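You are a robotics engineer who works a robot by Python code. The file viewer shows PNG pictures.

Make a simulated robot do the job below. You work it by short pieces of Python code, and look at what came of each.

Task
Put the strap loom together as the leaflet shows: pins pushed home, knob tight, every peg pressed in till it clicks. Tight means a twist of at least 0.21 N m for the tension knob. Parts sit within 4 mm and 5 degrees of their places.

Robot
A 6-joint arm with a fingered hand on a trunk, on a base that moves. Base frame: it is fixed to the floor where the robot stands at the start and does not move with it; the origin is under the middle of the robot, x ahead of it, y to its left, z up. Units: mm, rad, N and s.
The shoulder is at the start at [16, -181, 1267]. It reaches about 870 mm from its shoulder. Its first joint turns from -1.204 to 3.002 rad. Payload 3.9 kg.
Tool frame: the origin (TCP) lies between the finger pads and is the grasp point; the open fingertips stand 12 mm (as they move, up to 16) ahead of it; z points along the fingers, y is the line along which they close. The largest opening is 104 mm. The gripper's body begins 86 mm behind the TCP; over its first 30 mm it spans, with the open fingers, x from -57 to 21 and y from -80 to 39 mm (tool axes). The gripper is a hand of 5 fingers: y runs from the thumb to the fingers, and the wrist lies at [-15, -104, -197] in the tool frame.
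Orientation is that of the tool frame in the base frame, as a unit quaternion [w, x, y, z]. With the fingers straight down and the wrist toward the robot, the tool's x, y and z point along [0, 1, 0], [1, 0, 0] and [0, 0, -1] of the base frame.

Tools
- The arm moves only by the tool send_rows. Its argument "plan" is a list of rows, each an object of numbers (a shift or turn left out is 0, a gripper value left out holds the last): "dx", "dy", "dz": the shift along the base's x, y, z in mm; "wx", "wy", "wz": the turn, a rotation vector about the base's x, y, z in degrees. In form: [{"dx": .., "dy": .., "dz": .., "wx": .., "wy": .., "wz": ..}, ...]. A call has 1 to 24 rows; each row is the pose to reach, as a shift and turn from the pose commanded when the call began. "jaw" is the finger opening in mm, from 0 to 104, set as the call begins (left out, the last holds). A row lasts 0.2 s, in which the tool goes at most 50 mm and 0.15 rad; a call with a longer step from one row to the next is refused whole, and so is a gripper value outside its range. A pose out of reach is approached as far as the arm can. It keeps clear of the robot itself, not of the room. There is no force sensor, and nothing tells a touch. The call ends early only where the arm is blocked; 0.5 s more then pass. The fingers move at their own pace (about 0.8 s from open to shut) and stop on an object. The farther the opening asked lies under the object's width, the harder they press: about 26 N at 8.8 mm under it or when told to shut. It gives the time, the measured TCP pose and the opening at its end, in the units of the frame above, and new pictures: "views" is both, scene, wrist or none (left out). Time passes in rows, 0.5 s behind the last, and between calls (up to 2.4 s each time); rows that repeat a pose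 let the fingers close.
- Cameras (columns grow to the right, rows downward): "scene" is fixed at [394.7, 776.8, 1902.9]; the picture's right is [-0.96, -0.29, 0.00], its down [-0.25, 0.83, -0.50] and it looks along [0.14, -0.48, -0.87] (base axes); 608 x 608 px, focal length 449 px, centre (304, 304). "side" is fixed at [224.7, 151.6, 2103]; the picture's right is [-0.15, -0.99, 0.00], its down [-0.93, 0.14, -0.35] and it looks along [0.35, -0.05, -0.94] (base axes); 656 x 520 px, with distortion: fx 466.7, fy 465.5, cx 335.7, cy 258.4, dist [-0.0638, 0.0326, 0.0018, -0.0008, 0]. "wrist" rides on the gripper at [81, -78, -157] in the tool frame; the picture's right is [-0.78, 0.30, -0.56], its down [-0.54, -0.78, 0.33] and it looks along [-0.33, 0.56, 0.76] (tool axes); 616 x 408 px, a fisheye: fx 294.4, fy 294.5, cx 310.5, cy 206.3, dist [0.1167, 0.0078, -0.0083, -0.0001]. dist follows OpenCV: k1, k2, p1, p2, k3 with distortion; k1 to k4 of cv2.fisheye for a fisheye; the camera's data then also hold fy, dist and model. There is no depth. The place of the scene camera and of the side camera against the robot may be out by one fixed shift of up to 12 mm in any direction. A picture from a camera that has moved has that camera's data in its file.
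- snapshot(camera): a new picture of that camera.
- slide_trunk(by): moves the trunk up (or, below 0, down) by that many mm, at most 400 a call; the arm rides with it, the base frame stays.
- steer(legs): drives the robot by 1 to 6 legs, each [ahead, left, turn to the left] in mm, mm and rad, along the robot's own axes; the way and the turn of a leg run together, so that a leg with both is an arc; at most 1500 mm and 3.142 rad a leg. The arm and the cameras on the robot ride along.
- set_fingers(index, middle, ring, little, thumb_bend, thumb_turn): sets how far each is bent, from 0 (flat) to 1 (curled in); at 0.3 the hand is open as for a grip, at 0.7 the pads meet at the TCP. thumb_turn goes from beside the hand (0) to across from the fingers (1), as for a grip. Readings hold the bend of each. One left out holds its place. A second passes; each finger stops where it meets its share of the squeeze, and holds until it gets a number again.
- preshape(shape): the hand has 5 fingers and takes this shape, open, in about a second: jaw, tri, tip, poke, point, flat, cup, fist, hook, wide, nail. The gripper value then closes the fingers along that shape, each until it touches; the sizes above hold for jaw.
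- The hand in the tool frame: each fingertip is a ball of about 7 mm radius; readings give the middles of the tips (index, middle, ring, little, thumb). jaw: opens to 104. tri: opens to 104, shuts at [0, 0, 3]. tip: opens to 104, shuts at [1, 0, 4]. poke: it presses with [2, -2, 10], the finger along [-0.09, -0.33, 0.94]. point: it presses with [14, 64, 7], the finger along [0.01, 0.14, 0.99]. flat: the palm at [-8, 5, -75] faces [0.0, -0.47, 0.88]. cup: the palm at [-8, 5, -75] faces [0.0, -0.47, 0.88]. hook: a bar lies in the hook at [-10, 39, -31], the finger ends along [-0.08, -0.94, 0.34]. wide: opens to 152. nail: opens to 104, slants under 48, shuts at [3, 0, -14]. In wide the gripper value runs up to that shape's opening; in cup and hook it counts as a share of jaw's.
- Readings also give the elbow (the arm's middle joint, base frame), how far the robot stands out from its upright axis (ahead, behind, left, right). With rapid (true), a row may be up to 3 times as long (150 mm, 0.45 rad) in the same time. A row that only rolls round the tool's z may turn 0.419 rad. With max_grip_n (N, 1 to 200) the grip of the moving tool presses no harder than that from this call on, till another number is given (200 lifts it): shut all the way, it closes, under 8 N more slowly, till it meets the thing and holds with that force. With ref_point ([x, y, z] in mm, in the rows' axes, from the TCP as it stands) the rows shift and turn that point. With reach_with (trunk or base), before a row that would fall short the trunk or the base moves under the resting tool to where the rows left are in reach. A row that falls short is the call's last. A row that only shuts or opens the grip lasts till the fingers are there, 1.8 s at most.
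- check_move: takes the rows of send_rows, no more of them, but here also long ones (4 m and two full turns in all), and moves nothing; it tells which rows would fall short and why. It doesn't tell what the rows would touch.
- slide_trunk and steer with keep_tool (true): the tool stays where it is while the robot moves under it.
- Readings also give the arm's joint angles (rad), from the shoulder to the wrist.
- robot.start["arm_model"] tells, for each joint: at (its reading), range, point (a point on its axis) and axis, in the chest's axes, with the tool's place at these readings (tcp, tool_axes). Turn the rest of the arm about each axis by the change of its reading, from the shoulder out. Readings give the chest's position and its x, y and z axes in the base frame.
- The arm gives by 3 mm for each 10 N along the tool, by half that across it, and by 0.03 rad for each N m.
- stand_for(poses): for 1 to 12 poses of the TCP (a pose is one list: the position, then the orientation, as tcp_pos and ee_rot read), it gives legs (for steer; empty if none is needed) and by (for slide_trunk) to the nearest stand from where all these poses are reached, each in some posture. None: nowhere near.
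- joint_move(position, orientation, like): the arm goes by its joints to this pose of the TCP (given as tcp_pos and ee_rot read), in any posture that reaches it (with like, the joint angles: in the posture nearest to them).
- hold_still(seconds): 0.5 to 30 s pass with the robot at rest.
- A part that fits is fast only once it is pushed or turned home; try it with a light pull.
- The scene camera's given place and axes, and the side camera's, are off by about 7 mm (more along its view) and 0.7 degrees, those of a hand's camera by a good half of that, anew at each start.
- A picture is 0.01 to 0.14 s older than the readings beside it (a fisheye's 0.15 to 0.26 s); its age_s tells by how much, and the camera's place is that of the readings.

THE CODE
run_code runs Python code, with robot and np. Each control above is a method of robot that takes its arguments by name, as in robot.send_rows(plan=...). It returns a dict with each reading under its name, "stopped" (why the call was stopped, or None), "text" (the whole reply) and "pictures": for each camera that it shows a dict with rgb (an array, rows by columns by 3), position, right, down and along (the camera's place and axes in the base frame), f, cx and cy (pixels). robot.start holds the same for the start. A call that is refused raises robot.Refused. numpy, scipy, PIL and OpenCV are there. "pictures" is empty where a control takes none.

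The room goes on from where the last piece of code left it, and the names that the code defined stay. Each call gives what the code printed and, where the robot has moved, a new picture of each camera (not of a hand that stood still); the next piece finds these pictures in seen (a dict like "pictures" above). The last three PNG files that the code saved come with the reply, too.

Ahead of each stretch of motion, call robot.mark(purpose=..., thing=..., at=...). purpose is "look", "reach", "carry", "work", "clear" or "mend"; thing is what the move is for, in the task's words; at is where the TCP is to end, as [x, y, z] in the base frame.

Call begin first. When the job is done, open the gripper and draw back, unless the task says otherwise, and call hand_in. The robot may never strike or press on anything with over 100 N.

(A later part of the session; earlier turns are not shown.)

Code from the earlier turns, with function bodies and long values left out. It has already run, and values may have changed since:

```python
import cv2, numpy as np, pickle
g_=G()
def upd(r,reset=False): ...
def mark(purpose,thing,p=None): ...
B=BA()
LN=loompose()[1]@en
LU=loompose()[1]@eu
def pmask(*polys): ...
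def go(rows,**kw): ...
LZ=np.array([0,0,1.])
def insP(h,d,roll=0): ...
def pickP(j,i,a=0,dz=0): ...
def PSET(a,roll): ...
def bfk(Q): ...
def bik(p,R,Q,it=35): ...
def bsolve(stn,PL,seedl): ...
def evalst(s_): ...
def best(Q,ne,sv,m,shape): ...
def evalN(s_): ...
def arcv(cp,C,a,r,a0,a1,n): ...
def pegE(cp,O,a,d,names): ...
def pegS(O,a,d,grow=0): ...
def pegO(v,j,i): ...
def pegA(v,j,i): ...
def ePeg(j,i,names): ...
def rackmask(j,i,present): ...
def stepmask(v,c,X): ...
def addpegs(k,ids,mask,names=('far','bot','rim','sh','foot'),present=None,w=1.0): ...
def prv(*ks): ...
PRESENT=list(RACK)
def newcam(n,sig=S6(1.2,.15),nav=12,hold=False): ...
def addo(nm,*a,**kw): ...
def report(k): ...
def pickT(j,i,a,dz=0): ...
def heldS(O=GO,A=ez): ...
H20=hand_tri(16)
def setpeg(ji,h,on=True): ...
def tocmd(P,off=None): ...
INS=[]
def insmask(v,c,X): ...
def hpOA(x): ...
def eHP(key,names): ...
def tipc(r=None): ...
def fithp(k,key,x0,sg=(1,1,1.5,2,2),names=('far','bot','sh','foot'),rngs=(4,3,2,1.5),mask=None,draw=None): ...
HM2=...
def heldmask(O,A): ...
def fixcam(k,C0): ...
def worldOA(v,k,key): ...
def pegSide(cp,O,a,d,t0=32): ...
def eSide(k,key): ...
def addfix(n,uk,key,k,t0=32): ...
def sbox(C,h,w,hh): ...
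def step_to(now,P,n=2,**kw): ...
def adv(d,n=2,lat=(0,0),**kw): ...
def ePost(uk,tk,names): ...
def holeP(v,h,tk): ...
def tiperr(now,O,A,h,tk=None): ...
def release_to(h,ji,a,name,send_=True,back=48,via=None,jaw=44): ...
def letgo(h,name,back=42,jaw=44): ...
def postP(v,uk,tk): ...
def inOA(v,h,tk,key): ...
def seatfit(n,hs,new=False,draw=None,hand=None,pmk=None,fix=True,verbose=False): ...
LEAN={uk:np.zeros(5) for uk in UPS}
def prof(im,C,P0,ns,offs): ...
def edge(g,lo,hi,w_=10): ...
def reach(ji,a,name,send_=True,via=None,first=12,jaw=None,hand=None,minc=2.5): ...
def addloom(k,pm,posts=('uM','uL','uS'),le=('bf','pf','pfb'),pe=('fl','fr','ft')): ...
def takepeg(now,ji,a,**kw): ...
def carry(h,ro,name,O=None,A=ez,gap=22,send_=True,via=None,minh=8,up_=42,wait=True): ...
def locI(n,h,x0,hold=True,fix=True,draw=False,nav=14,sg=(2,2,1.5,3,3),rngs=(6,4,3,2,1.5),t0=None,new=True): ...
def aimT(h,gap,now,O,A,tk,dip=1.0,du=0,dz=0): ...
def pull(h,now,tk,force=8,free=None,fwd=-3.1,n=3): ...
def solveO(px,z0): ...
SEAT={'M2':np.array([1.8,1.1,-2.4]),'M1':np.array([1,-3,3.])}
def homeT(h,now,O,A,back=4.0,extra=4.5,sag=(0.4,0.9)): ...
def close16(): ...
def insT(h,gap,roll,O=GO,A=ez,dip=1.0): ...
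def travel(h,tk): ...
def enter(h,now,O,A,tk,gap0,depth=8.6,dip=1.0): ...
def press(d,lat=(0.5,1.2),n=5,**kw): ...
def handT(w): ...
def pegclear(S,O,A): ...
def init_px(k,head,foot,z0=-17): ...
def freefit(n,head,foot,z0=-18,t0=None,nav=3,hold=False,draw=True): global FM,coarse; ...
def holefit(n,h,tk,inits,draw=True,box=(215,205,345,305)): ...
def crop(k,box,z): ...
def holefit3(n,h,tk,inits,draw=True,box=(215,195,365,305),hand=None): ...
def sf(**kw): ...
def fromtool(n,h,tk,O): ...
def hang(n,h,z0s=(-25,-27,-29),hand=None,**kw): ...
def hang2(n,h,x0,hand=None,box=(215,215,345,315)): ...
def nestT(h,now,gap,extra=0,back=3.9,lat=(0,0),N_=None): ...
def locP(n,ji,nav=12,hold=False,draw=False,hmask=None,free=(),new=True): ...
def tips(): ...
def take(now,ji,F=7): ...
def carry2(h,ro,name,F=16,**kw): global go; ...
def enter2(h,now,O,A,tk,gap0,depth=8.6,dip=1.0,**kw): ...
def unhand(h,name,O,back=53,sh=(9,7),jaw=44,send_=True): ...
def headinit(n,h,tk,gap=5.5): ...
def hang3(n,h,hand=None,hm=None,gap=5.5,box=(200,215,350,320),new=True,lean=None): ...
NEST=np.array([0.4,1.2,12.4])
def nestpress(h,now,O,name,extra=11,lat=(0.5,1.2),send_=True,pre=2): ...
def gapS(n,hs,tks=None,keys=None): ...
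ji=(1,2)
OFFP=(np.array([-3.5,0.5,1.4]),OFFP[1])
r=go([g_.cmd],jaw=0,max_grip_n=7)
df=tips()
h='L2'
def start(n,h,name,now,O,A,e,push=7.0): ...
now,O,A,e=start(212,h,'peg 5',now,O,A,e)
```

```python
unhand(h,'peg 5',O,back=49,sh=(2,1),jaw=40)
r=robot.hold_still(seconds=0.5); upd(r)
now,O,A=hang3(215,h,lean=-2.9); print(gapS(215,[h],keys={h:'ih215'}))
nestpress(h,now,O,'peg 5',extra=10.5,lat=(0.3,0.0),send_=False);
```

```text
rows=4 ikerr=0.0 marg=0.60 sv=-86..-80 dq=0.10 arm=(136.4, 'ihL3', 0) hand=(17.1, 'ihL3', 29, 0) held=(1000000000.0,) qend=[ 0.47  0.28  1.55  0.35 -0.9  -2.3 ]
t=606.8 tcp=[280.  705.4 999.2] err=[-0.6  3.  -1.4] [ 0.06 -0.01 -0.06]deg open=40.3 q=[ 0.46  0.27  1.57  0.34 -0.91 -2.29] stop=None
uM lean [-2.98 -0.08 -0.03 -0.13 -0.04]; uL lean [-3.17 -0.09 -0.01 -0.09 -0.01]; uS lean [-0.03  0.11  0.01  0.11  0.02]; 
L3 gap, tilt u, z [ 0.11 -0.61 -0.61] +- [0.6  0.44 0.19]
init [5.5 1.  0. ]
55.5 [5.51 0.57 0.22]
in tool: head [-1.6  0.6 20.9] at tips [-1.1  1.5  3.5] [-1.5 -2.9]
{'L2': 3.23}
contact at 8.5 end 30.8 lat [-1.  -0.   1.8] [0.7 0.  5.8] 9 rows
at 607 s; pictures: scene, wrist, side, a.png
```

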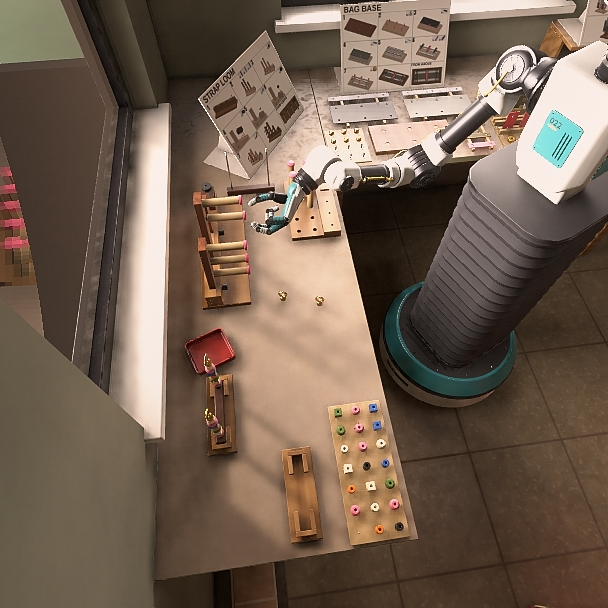

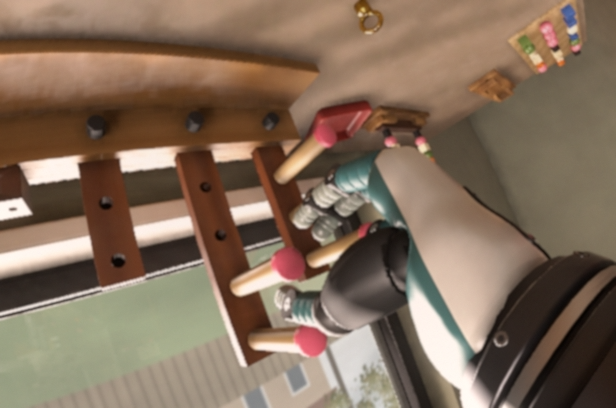

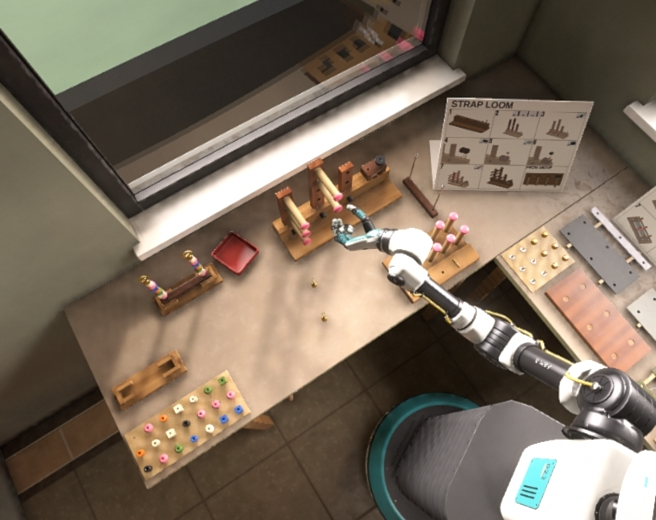

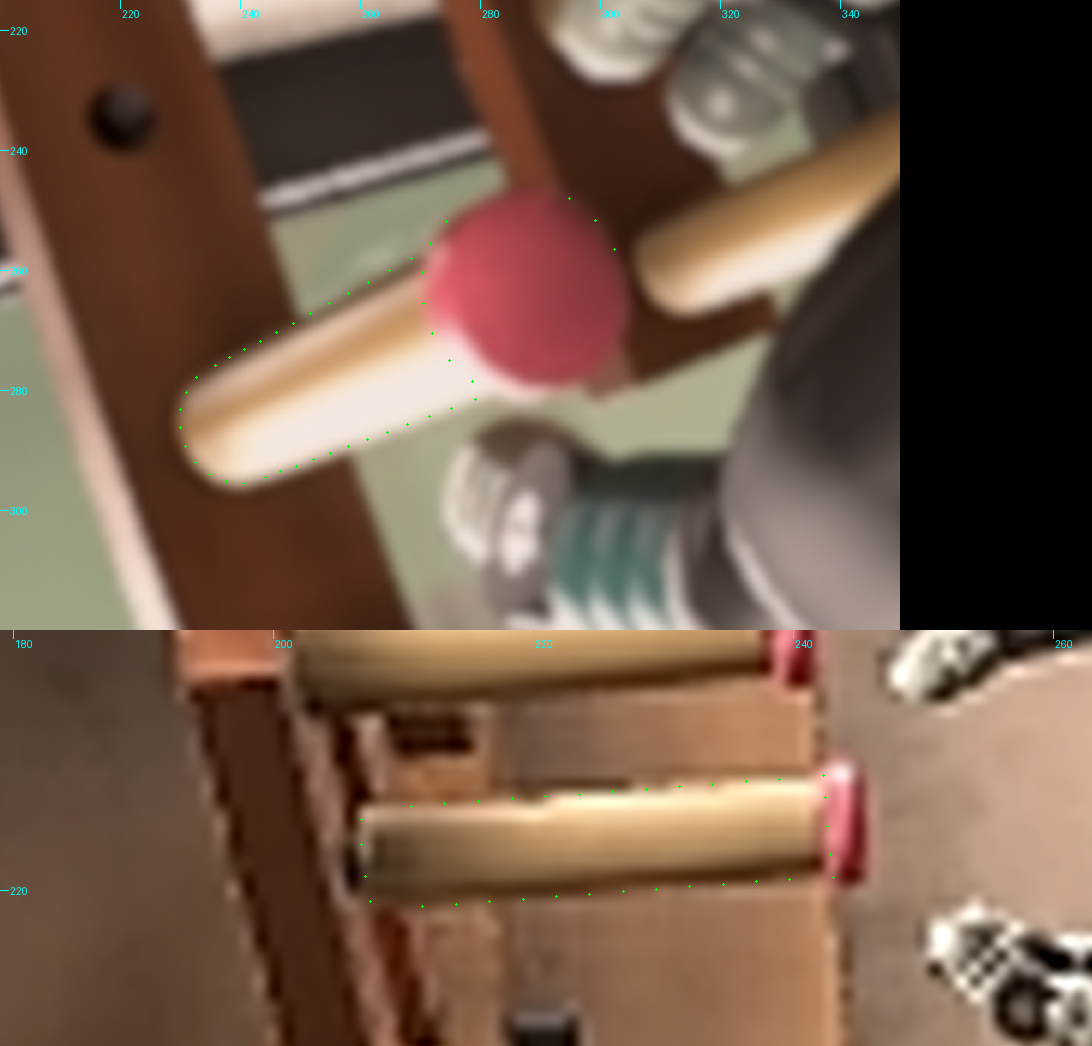

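```python
def nestpress(n,h,now,O,name,extra=11,lat=(0.3,0.6),send_=True,pre=2,jaw=3):
    p,R=g_.cmd; dc=O[2]-NEST[2]; N0=now[0]+now[1]@NEST; B.v['tmp']=np.r_[3.9,B.v['t%d%s'%(n,h[0])][1:]] if h!='B' else np.zeros(5)
    Ob=inOA(B.v,h,'tmp','ih%d'%n)[0]; B.v['tmpk']=np.zeros(3); Oh=inOA(B.v,h,'tmp','tmpk')[0]
    side=lambda d:d-LN*(d@LN); la=LU*lat[0]+LZ*lat[1]; l0=side(Ob-N0)+la; l1=side(Oh-N0)+la; db=(Ob-N0)@LN; dn=(Oh-N0)@LN+extra
    ns=[0.5]*(pre-1)+[max(1,dc-5),dc]+list(np.linspace(dc,dn,int(np.ceil((dn-dc)/4.4))+1)[1:])
    rows=[(p+LN*s+l0+(l1-l0)*np.clip((s-db-1.5)/7,0,1),R) for s in ns]
    print('contact at',round(dc,1),'post back at',round(db,1),'end',round(dn,1),'lat',l0.round(1),l1.round(1),len(rows),'rows')
    if not send_: return rows
    mark('work',name,rows[-1][0]); r=go(rows,jaw=jaw); tips(); return r
nestpress(215,h,now,O,'peg 5',extra=10.5,pre=2)
r=robot.hold_still(seconds=0.5); upd(r)
LEAN['uL'][0]=4.2
now,O,A=hang2(216,h,[0.3,0,0]); print('off',(now[0]-g_.cmd[0]).round(1),gapS(216,[h],keys={h:'ih216'}))
```

```text
contact at 8.5 post back at 14.9 end 30.8 lat [-0.7 -0.   6.1] [0.4 0.  6.4] 9 rows
t=609.5 tcp=[ 280.1  726.9 1006. ] err=[-0.6 -6.3 -1. ] [ 0.08 -0.12  0.05]deg open=6.0 q=[ 0.55  0.28  1.45  0.37 -0.89 -2.34] stop=None
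tips [[9.3, 12.0, 4.4], [-8.9, 2.0, 0.8], [-0.4, -7.2, 0.9]] diff 10.0 open 6.0
uM lean [-3.05 -0.12 -0.04 -0.13 -0.09]; uL lean [ 4.15 -0.08  0.07  0.02  0.09]; uS lean [ 0.3  -0.01  0.02  0.12 -0.02]; 
L3 gap, tilt u, z [ 0.11 -0.4  -0.68] +- [0.57 0.43 0.19]
50.2 [-0.64 -0.35 -0.32]
50.0 [ 0.51 -0.49 -0.25]
49.9 [ 0.41 -0.48 -0.25]
48.1 [ 1.61 -0.57 -0.2 ]
in tool: head [ 1.2  1.8 10.3] at tips [1.2 1.8 3.5] [-0.3 -0.4]
off [-3.4 -4.8  0.1] {'L2': -2.23}
at 610 s; pictures: scene, wrist, side, a.png
```

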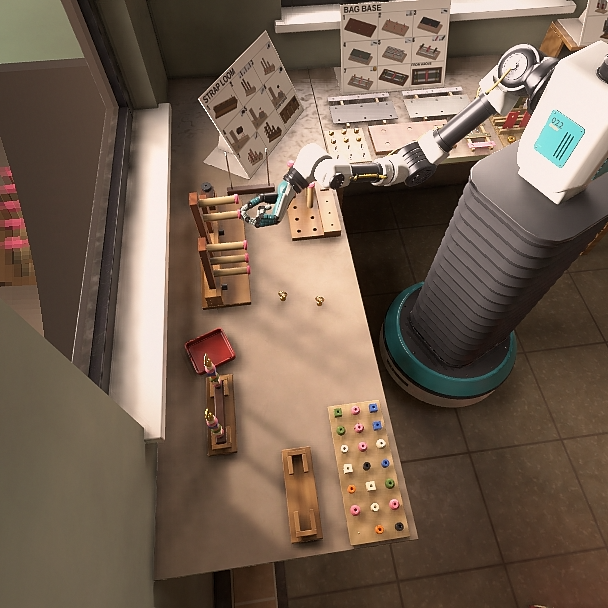

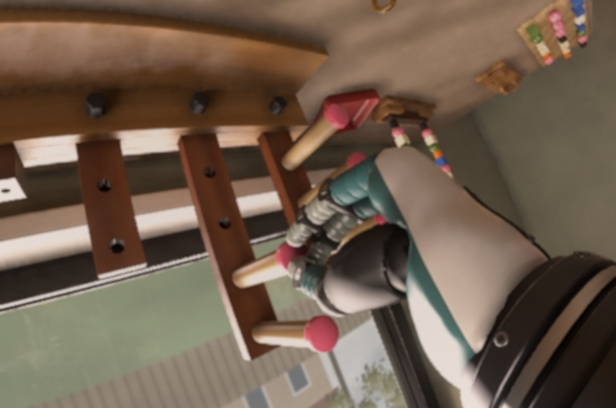

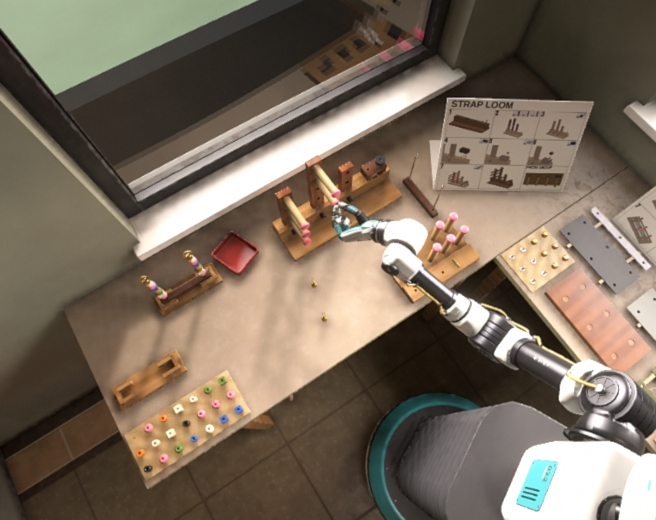

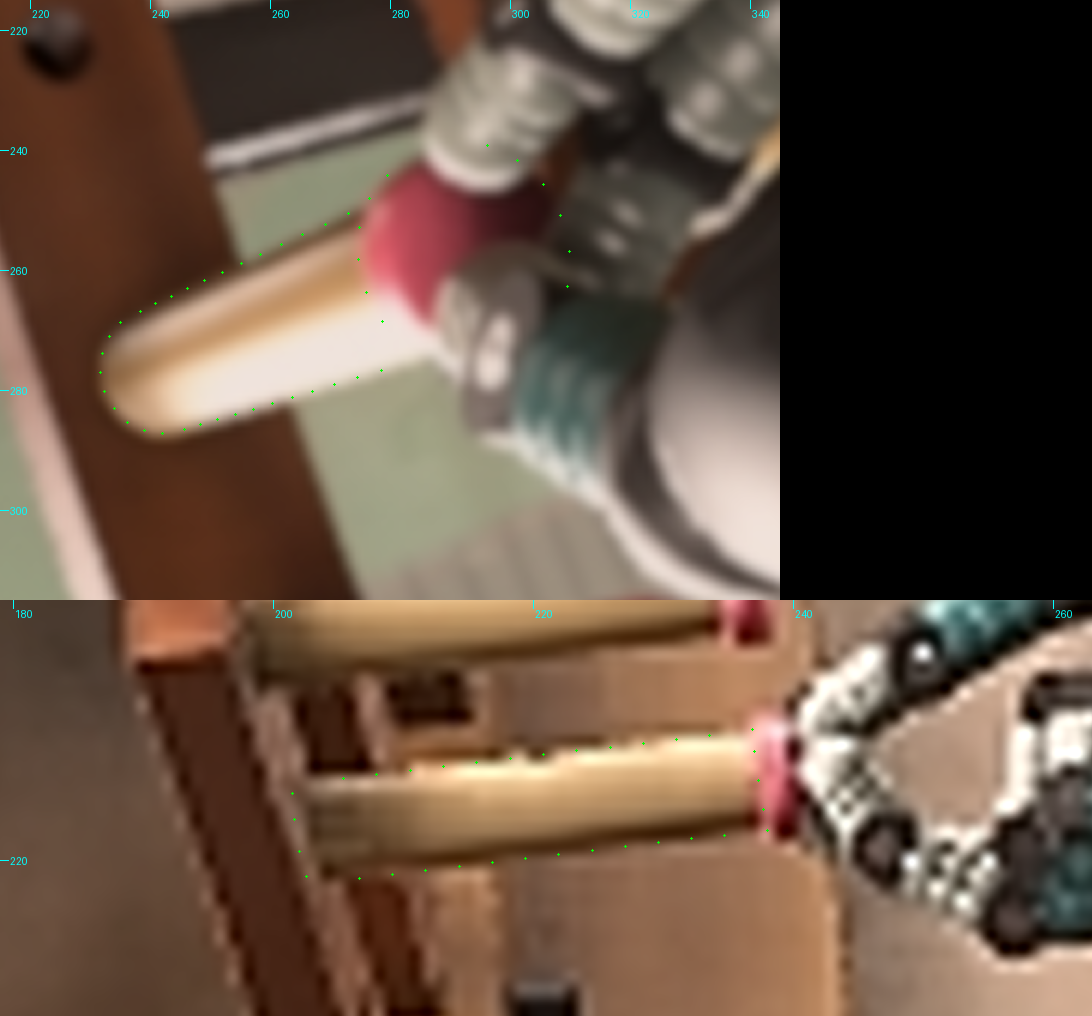

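```python
def off_(n,h,name,back=36):
    p,R=g_.cmd; setpeg((9,9),h)
    if h not in INS: INS.append(h)
    SEAT[h]=np.zeros(3); mark('clear',name,p-LN*back); go([(p-LN*back*0.35,R),(p-LN*back,R)])
    if h!='B': LEAN['u'+h[0]][0]=-3
    now=seatfit(n,[h],new=True,hand=H20,pmk=pmask(HM2)); print({k:round(v+1.9,1) for k,v in gapS(n,INS).items()}); SEAT[h][0]=0.2; return now
now=off_(217,h,'peg 5')
ji=(0,2)
for a in (130,140,150): reach(ji,a,'peg 6',send_=False,first=6)
```

```text
t=611.1 tcp=[ 277.6  698.4 1004.9] err=[-3.5  1.2 -2.1] [ 0.06 -0.01 -0.06]deg open=5.9 q=[ 0.45  0.27  1.61  0.32 -0.93 -2.28] stop=None
uM lean [-2.88 -0.06 -0.02 -0.08 -0.03]; uL lean [-3.11  0.01 -0.   -0.16  0.05]; uS lean [ 0.09  0.04  0.02  0.07 -0.02]; 
L2 gap, tilt u, z [ 3.67  0.33 -0.5 ] +- [0.74 0.46 0.2 ]
{'M2': 1.2, 'M1': -0.1, 'M0': -0.1, 'L3': 0.2, 'L2': 0.1}
rows=19 ikerr=15.4 marg=0.55 sv=-91..11 dq=0.37 arm=(140.3, 'pgh04', 18) hand=(10.1, 'pgh13', 84, 18) held=(1000000000.0,) qend=[-0.21  1.15  1.81  1.13 -0.79 -0.03]
end [[-1.0, 1.0, 57.0], [-0.0, 0.0, 19.0], [0.0, 0.0, 6.0]]
rows=18 ikerr=2.9 marg=0.59 sv=-91..-0 dq=0.34 arm=(134.8, 'pgh04', 17) hand=(11.4, 'pgh03', 30, 17) held=(1000000000.0,) qend=[-0.14  1.14  1.75  1.32 -0.86 -0.34]
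end [[-1.0, 1.0, 58.0], [-0.0, 0.0, 19.0], [0.0, 0.0, 6.0]]
rows=17 ikerr=0.0 marg=0.62 sv=-91..-26 dq=0.20 arm=(130.8, 'pgh04', 16) hand=(5.8, 'pgh03', 30, 16) held=(1000000000.0,) qend=[-0.05  1.1   1.67  1.46 -0.99 -0.62]
end [[-1.0, 1.0, 59.0], [-0.0, 0.0, 20.0], [0.0, 0.0, 6.0]]
at 611 s; pictures: scene, wrist, side
```

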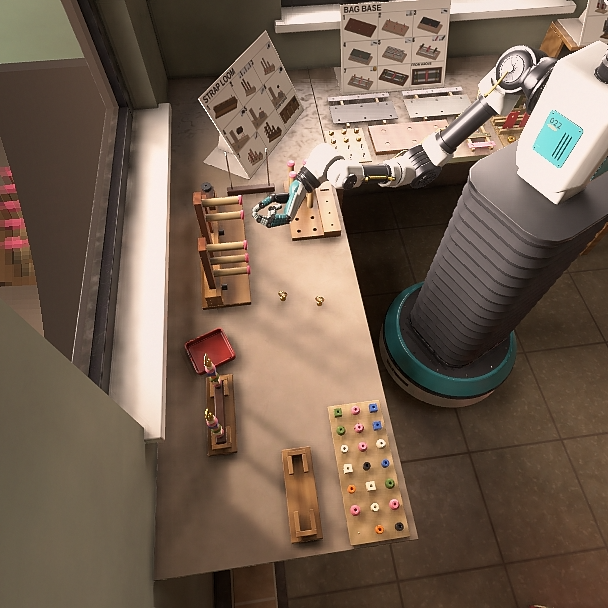

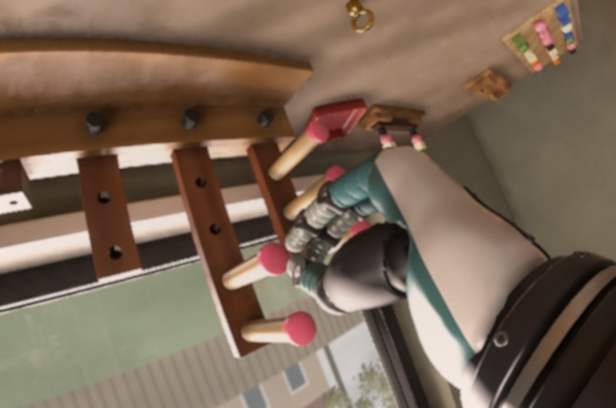

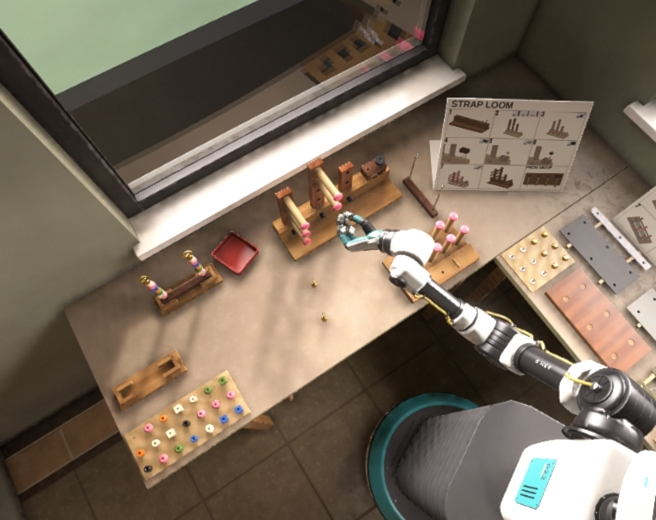

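```python
SEAT['L2']=np.array([0.1,-0.3,-0.4])
OFFP=(np.array([-3.3,0.1,1.4]),OFFP[1])
rows=reach(ji,150,'peg 6',first=6,jaw=42)
c,now,names=locP(218,ji,hold=True,draw=True)
```

```text
rows=17 ikerr=0.0 marg=0.62 sv=-91..-26 dq=0.20 arm=(130.8, 'pgh04', 16) hand=(5.8, 'pgh03', 30, 16) held=(1000000000.0,) qend=[-0.05  1.1   1.67  1.46 -0.99 -0.62]
end [[-1.0, 1.0, 59.0], [-0.0, 0.0, 20.0], [0.0, 0.0, 6.0]]
t=614.8 tcp=[476.2 524.2 877.7] err=[-0.2  1.5  0.1] [-0.01  0.16  0.13]deg open=41.4 q=[-0.06  1.11  1.68  1.46 -0.98 -0.61] stop=None
w218p02:43/0.15 w218p13:14/0.30 w218p03:37/0.09 w218p14:38/0.42 w218p04:20/0.40 w218L:59/0.15 w218m:37/0.08 w218y:0/-1.00 w218l:60/0.07 w218x:32/0.14 w218s:24/0.13 w218z:22/0.22 w218O:36/0.20
w218 [472.5 524.1 879. ] -cmd [-3.91  1.41  1.41] [ 0.03  0.01 -0.1 ] sd [0.06 0.09 0.13]
peg in tool [  1.14  -0.82 -16.99] [-0.02 -0.23] off [-3.91  1.41  1.41]
at 615 s; pictures: scene, wrist, side, a.png
```

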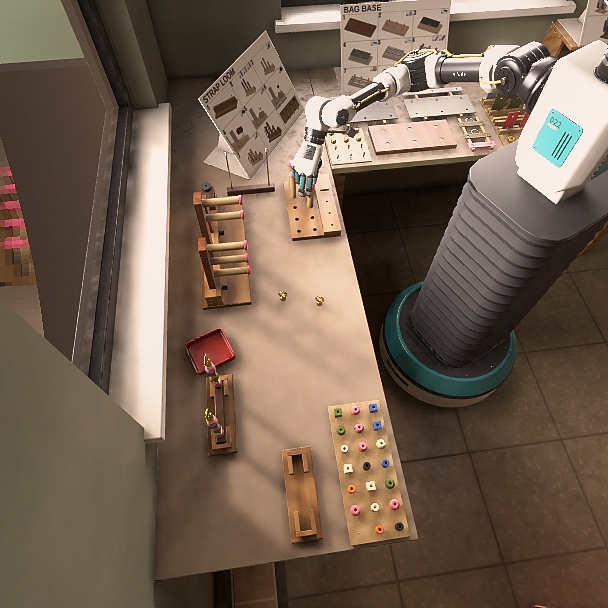

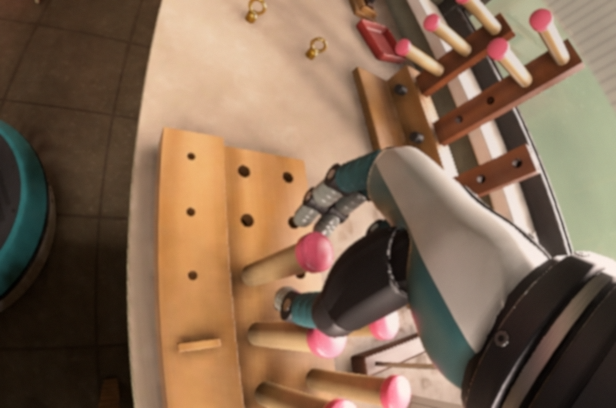

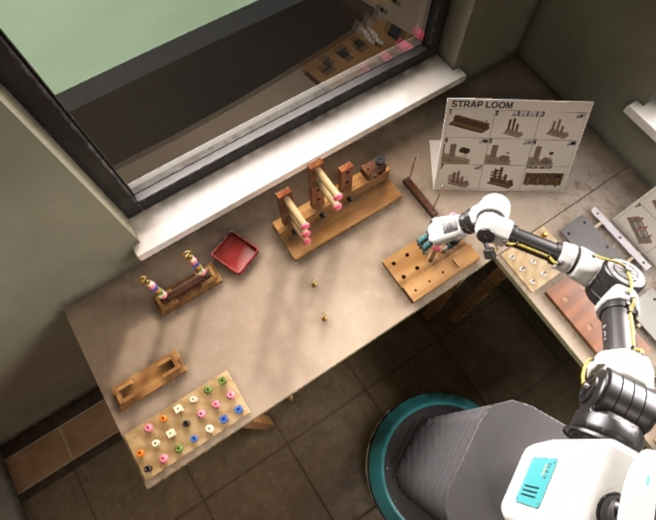

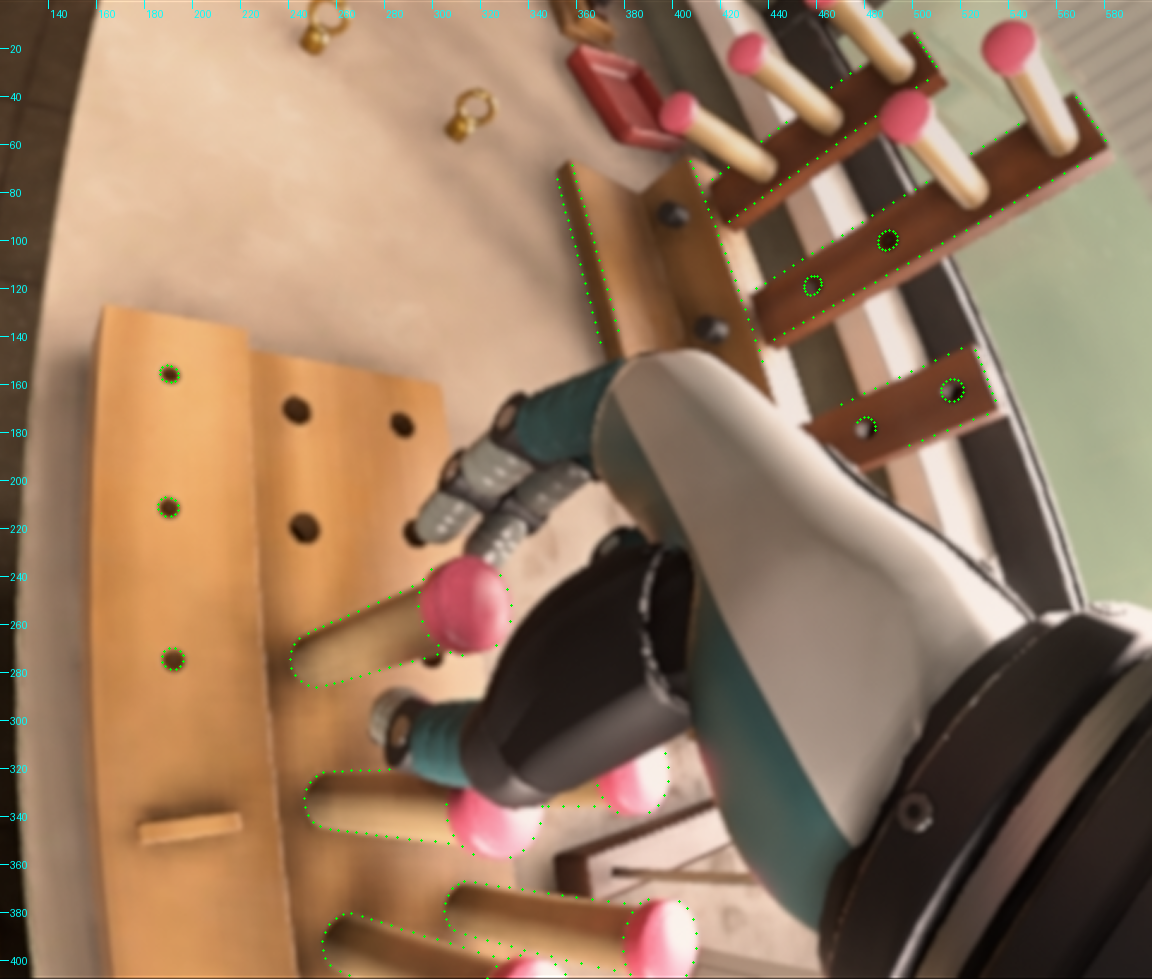

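```python
r=go([g_.cmd],jaw=0,max_grip_n=7); df=tips()
assert abs(df)<4.5 and 9.5<r['opening']<18
PRESENT.remove(ji); h='L1'
carry2(h,135,'peg 6',F=13,up_=46,wait=False,gap=22)
now,O,A,e=locI(219,h,np.r_[0,0,-17.5,0,0],draw=True); tips()
```

```text
t=617.1 tcp=[475.1 524.8 878. ] err=[-1.4  2.1  0.4] [0.09 0.11 0.13]deg open=12.7 q=[-0.06  1.11  1.68  1.46 -0.98 -0.61] stop=None
tips [[9.2, 11.9, 3.9], [-8.8, 11.3, 4.2], [0.3, -16.2, 2.7]] diff 0.6 open 12.7
rows 18 marg 0.60 sv -38 arm (134.5, 'pgh04', 0) hand (21.9, 'pgh03', 91, 0) held (14.5, 'upL', 47)
t=621.2 tcp=[277.7 728.8 948.9] err=[-1.6  1.9  1.1] [0.06 0.14 0.13]deg open=11.0 q=[ 0.49  0.25  1.35  0.38 -0.72 -2.4 ] stop=None
[[9.2, 10.5, 3.8], [-9.4, 9.9, 3.4], [0.9, -14.1, 2.8]]
hand camera alone: tenon - hole u 0.46 z 0.76  shoulder gap 20.80  axis deg (u,z) [ 0.16 -1.77]
w219T:46/0.06 w219U:16/0.10 w219H:24/0.15 s219H:17/1.27 c219H:31/0.11
in hand [  0.88  -1.31 -17.71   0.14  -0.44] lean [-3.4  -0.15  0.01  0.02  0.01] off [-4.58  2.18  0.71] tips [[9.2, 10.5], [-9.4, 9.9], [0.9, -14.1]]
tenon - hole u 0.45 z 0.79  shoulder gap 20.58  axis deg (u,z) [ 0.18 -1.92]
tips [[9.2, 10.5, 3.8], [-9.4, 9.9, 3.4], [0.9, -14.1, 2.8]] diff 0.6 open 11.0
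at 622 s; pictures: scene, wrist, side, a.png
```

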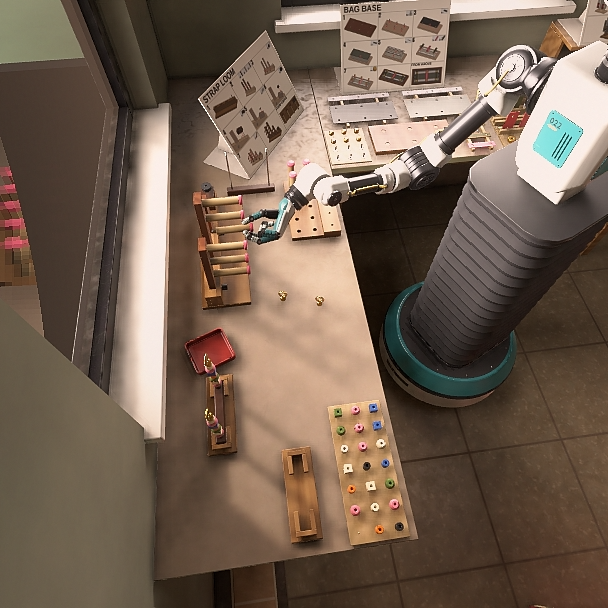

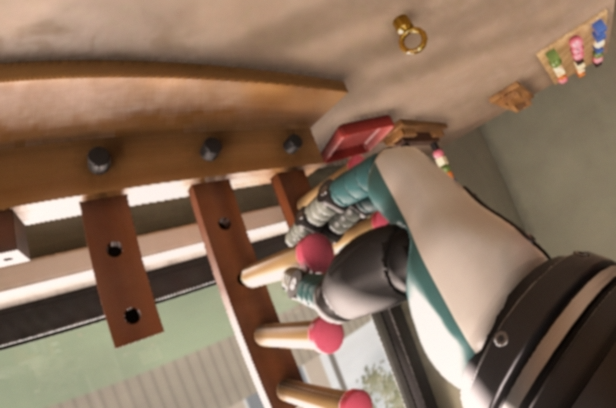

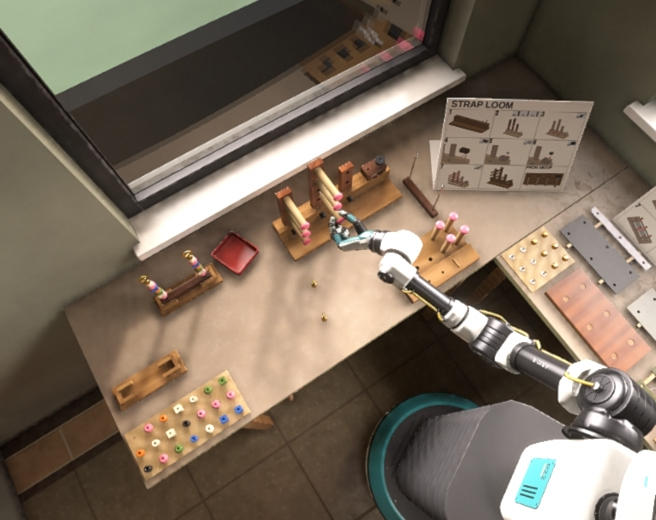

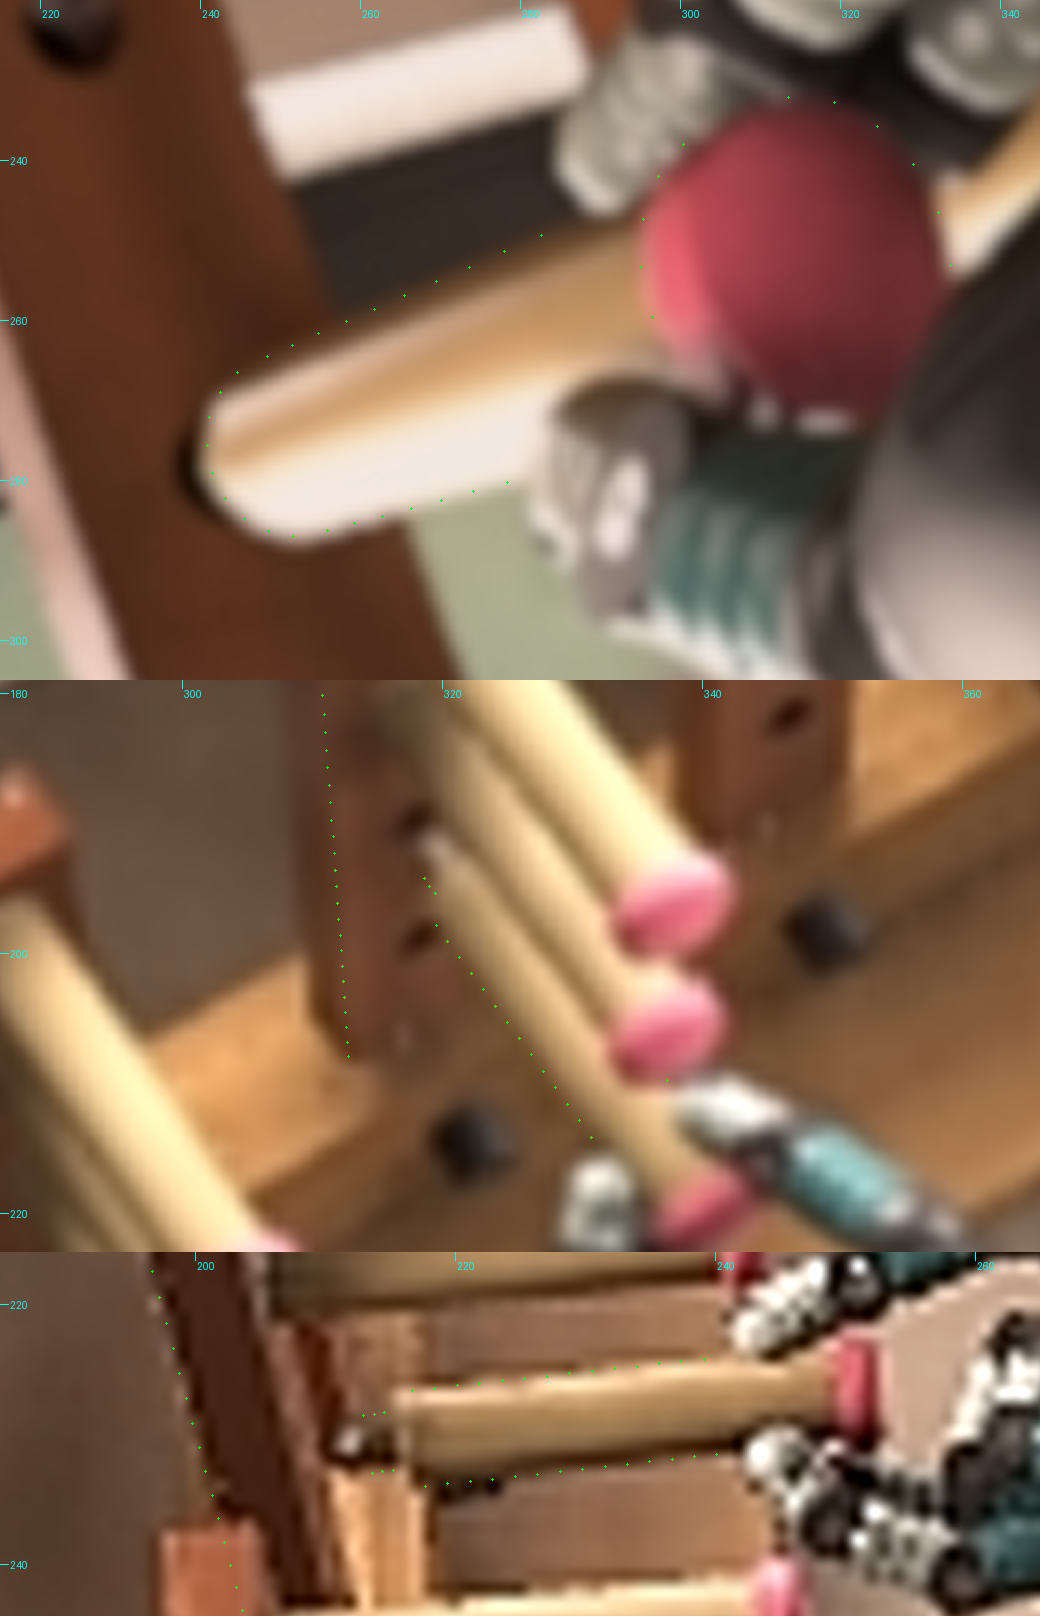

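```python
now,O,A,e=start(219,h,'peg 6',now,O,A,e)
```

```text
move [-0.2 16.5 -0.6] [-0.   0.   0.2] [14.6 11.1  7.6  4.1]
t=623.0 tcp=[278.9 744.8 946.5] err=[-0.1  1.4 -0.8] [-0.21 -0.29 -0.16]deg open=11.0 q=[ 0.55  0.26  1.26  0.41 -0.7  -2.44] stop=None
tips [[9.2, 10.5, 3.8], [-9.4, 9.9, 3.4], [0.9, -14.1, 2.8]] diff 0.6 open 11.0
hand camera alone: tenon - hole u 0.00 z -0.16  shoulder gap 9.18  axis deg (u,z) [-0.25  0.76]
w220T:44/0.04 w220U:16/0.08 w220H:26/0.18 s220H:15/1.33 c220H:32/0.12
in hand [  1.2   -1.01 -17.81  -1.    -0.99] lean [ 3.46 -0.23  0.04  0.06  0.12] off [-3.75  0.87 -0.83] tips [[9.2, 10.5], [-9.4, 9.9], [0.9, -14.1]]
tenon - hole u 0.35 z -0.13  shoulder gap 9.77  axis deg (u,z) [-0.19  1.12]
tips [[9.2, 10.5, 3.8], [-9.4, 9.9, 3.4], [0.9, -14.1, 2.8]] diff 0.6 open 11.0
t=624.5 tcp=[278.3 749.5 946. ] err=[-0.9 -1.5 -1.6] [-0.23 -0.2  -0.08]deg open=10.9 q=[ 0.57  0.26  1.22  0.42 -0.69 -2.45] stop=None
tips [[9.2, 10.5, 3.8], [-9.4, 9.9, 3.4], [-0.1, -15.9, 3.2]] diff 0.6 open 10.9
hand camera alone: tenon - hole u -0.35 z -0.19  shoulder gap 4.61  axis deg (u,z) [-0.46  0.59]
w221T:45/0.07 w221U:16/0.07 w221H:24/0.13 s221H:11/1.40 c221H:31/0.13
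in hand [  1.08  -1.25 -18.2   -0.95  -0.5 ] lean [ 3.68 -0.11  0.05 -0.02  0.08] off [-3.88 -1.73 -0.7 ] tips [[9.2, 10.5], [-9.4, 9.9], [-0.1, -15.9]]
tenon - hole u 0.00 z -0.20  shoulder gap 5.36  axis deg (u,z) [-0.51  0.76]
at 625 s; pictures: scene, wrist, side, a.png
```

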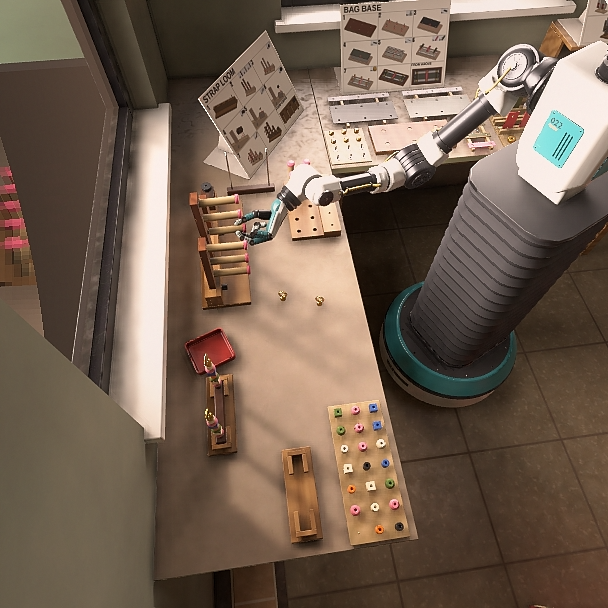

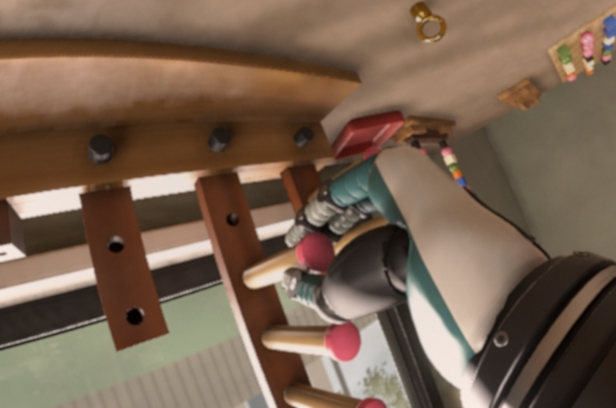

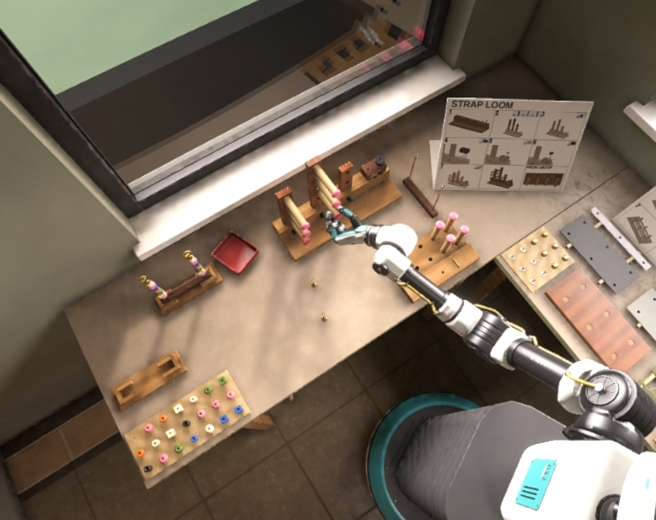

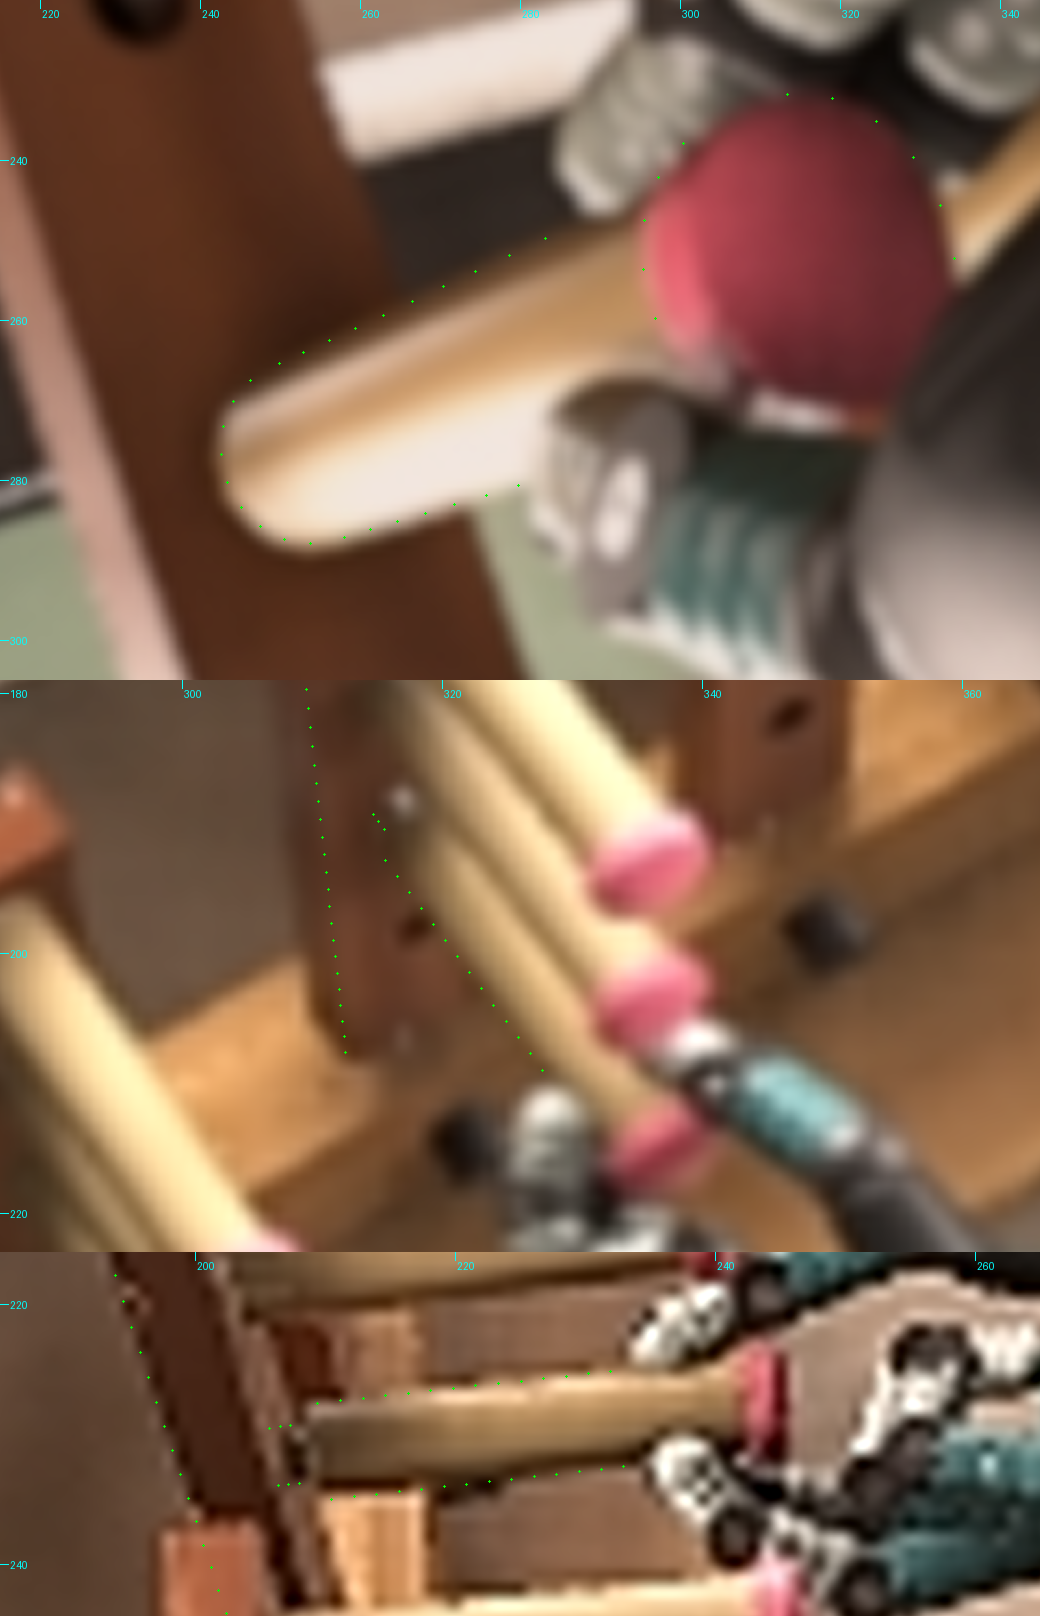

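```python
def finish(n,h,name,back,extra=10.5,jaw=40):
    unhand(h,name,None,back=back,sh=(0,0),jaw=jaw)
    r=robot.hold_still(seconds=0.5); upd(r)
    now,O,A=hang3(n,h,lean=-2.9); g=gapS(n,[h],keys={h:'ih%d'%n})[h]+1.9; print('gap by centroid',round(g,1)); x=B.v['ih%d'%n]
    if not(3<g<7.5 and np.hypot(x[1],x[2])<4 and 17.5<O[2]<26): print('NOT pressed'); return now,O,A
    nestpress(n,h,now,O,name,extra=extra,pre=2)
    r=robot.hold_still(seconds=0.5); upd(r)
    if h!='B': LEAN['u'+h[0]][0]=4.1
    now,O,A=hang2(n+1,h,[0.3,0,0]); print('off',(now[0]-g_.cmd[0]).round(1),'gap by centroid',round(gapS(n+1,[h],keys={h:'ih%d'%(n+1)})[h]+1.9,1)); return now,O,A
now,O,A=finish(222,h,'peg 6',47)
```

```text
rows=4 ikerr=0.0 marg=0.53 sv=-75..-67 dq=0.10 arm=(136.3, 'ihL3', 0) hand=(17.5, 'ihL2', 29, 0) held=(1000000000.0,) qend=[ 0.43  0.25  1.44  0.35 -0.74 -2.36]
t=627.2 tcp=[277.  707.6 947.1] err=[-2.7  3.6 -0.5] [-0.2  -0.06 -0.06]deg open=39.5 q=[ 0.42  0.24  1.45  0.34 -0.75 -2.35] stop=None
uM lean [-2.96 -0.14 -0.04 -0.16 -0.1 ]; uL lean [-3.13 -0.08  0.03 -0.15  0.09]; uS lean [ 0.15  0.1  -0.    0.1  -0.03]; 
L2 gap, tilt u, z [-0.04 -0.5  -0.64] +- [0.62 0.45 0.21]
init [ 5.5 -1.   1. ]
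49.3 [ 5.37 -0.82  0.57]
in tool: head [ 4.2 -0.4 20.3] at tips [4.9 0.1 3.5] [-2.3 -1.7]
gap by centroid 4.8
contact at 7.9 post back at 12.2 end 28.1 lat [4.1 0.  2.8] [2.6 0.  3.7] 8 rows
t=629.7 tcp=[280.8 727.7 948.4] err=[-1.2 -4.4 -2.9] [-0.35 -0.03 -0.13]deg open=11.6 q=[ 0.5   0.26  1.35  0.39 -0.73 -2.4 ] stop=None
tips [[9.3, 11.7, 3.1], [-7.4, 11.8, 4.5], [-0.3, -12.4, 1.5]] diff -0.1 open 11.6
uM lean [-2.99 -0.09 -0.04 -0.17 -0.09]; uL lean [ 4.09 -0.11  0.07 -0.07  0.06]; uS lean [ 0.59 -0.02  0.02  0.15  0.02]; 
L2 gap, tilt u, z [ 0.07 -0.42 -0.62] +- [0.55 0.45 0.2 ]
40.9 [ 3.09 -3.64 -0.16]
40.1 [ 5.12 -2.97 -0.27]
37.9 [ 5.4  -2.95 -0.28]
35.0 [ 3.91 -2.52 -0.32]
in tool: head [ 4.1 -2.4  5.9] at tips [ 4.2 -2.5  3.5] [-2.5  2.3]
off [-3.9 -3.8 -0.4] gap by centroid 0.0
at 630 s; pictures: scene, wrist, side, a.png
```

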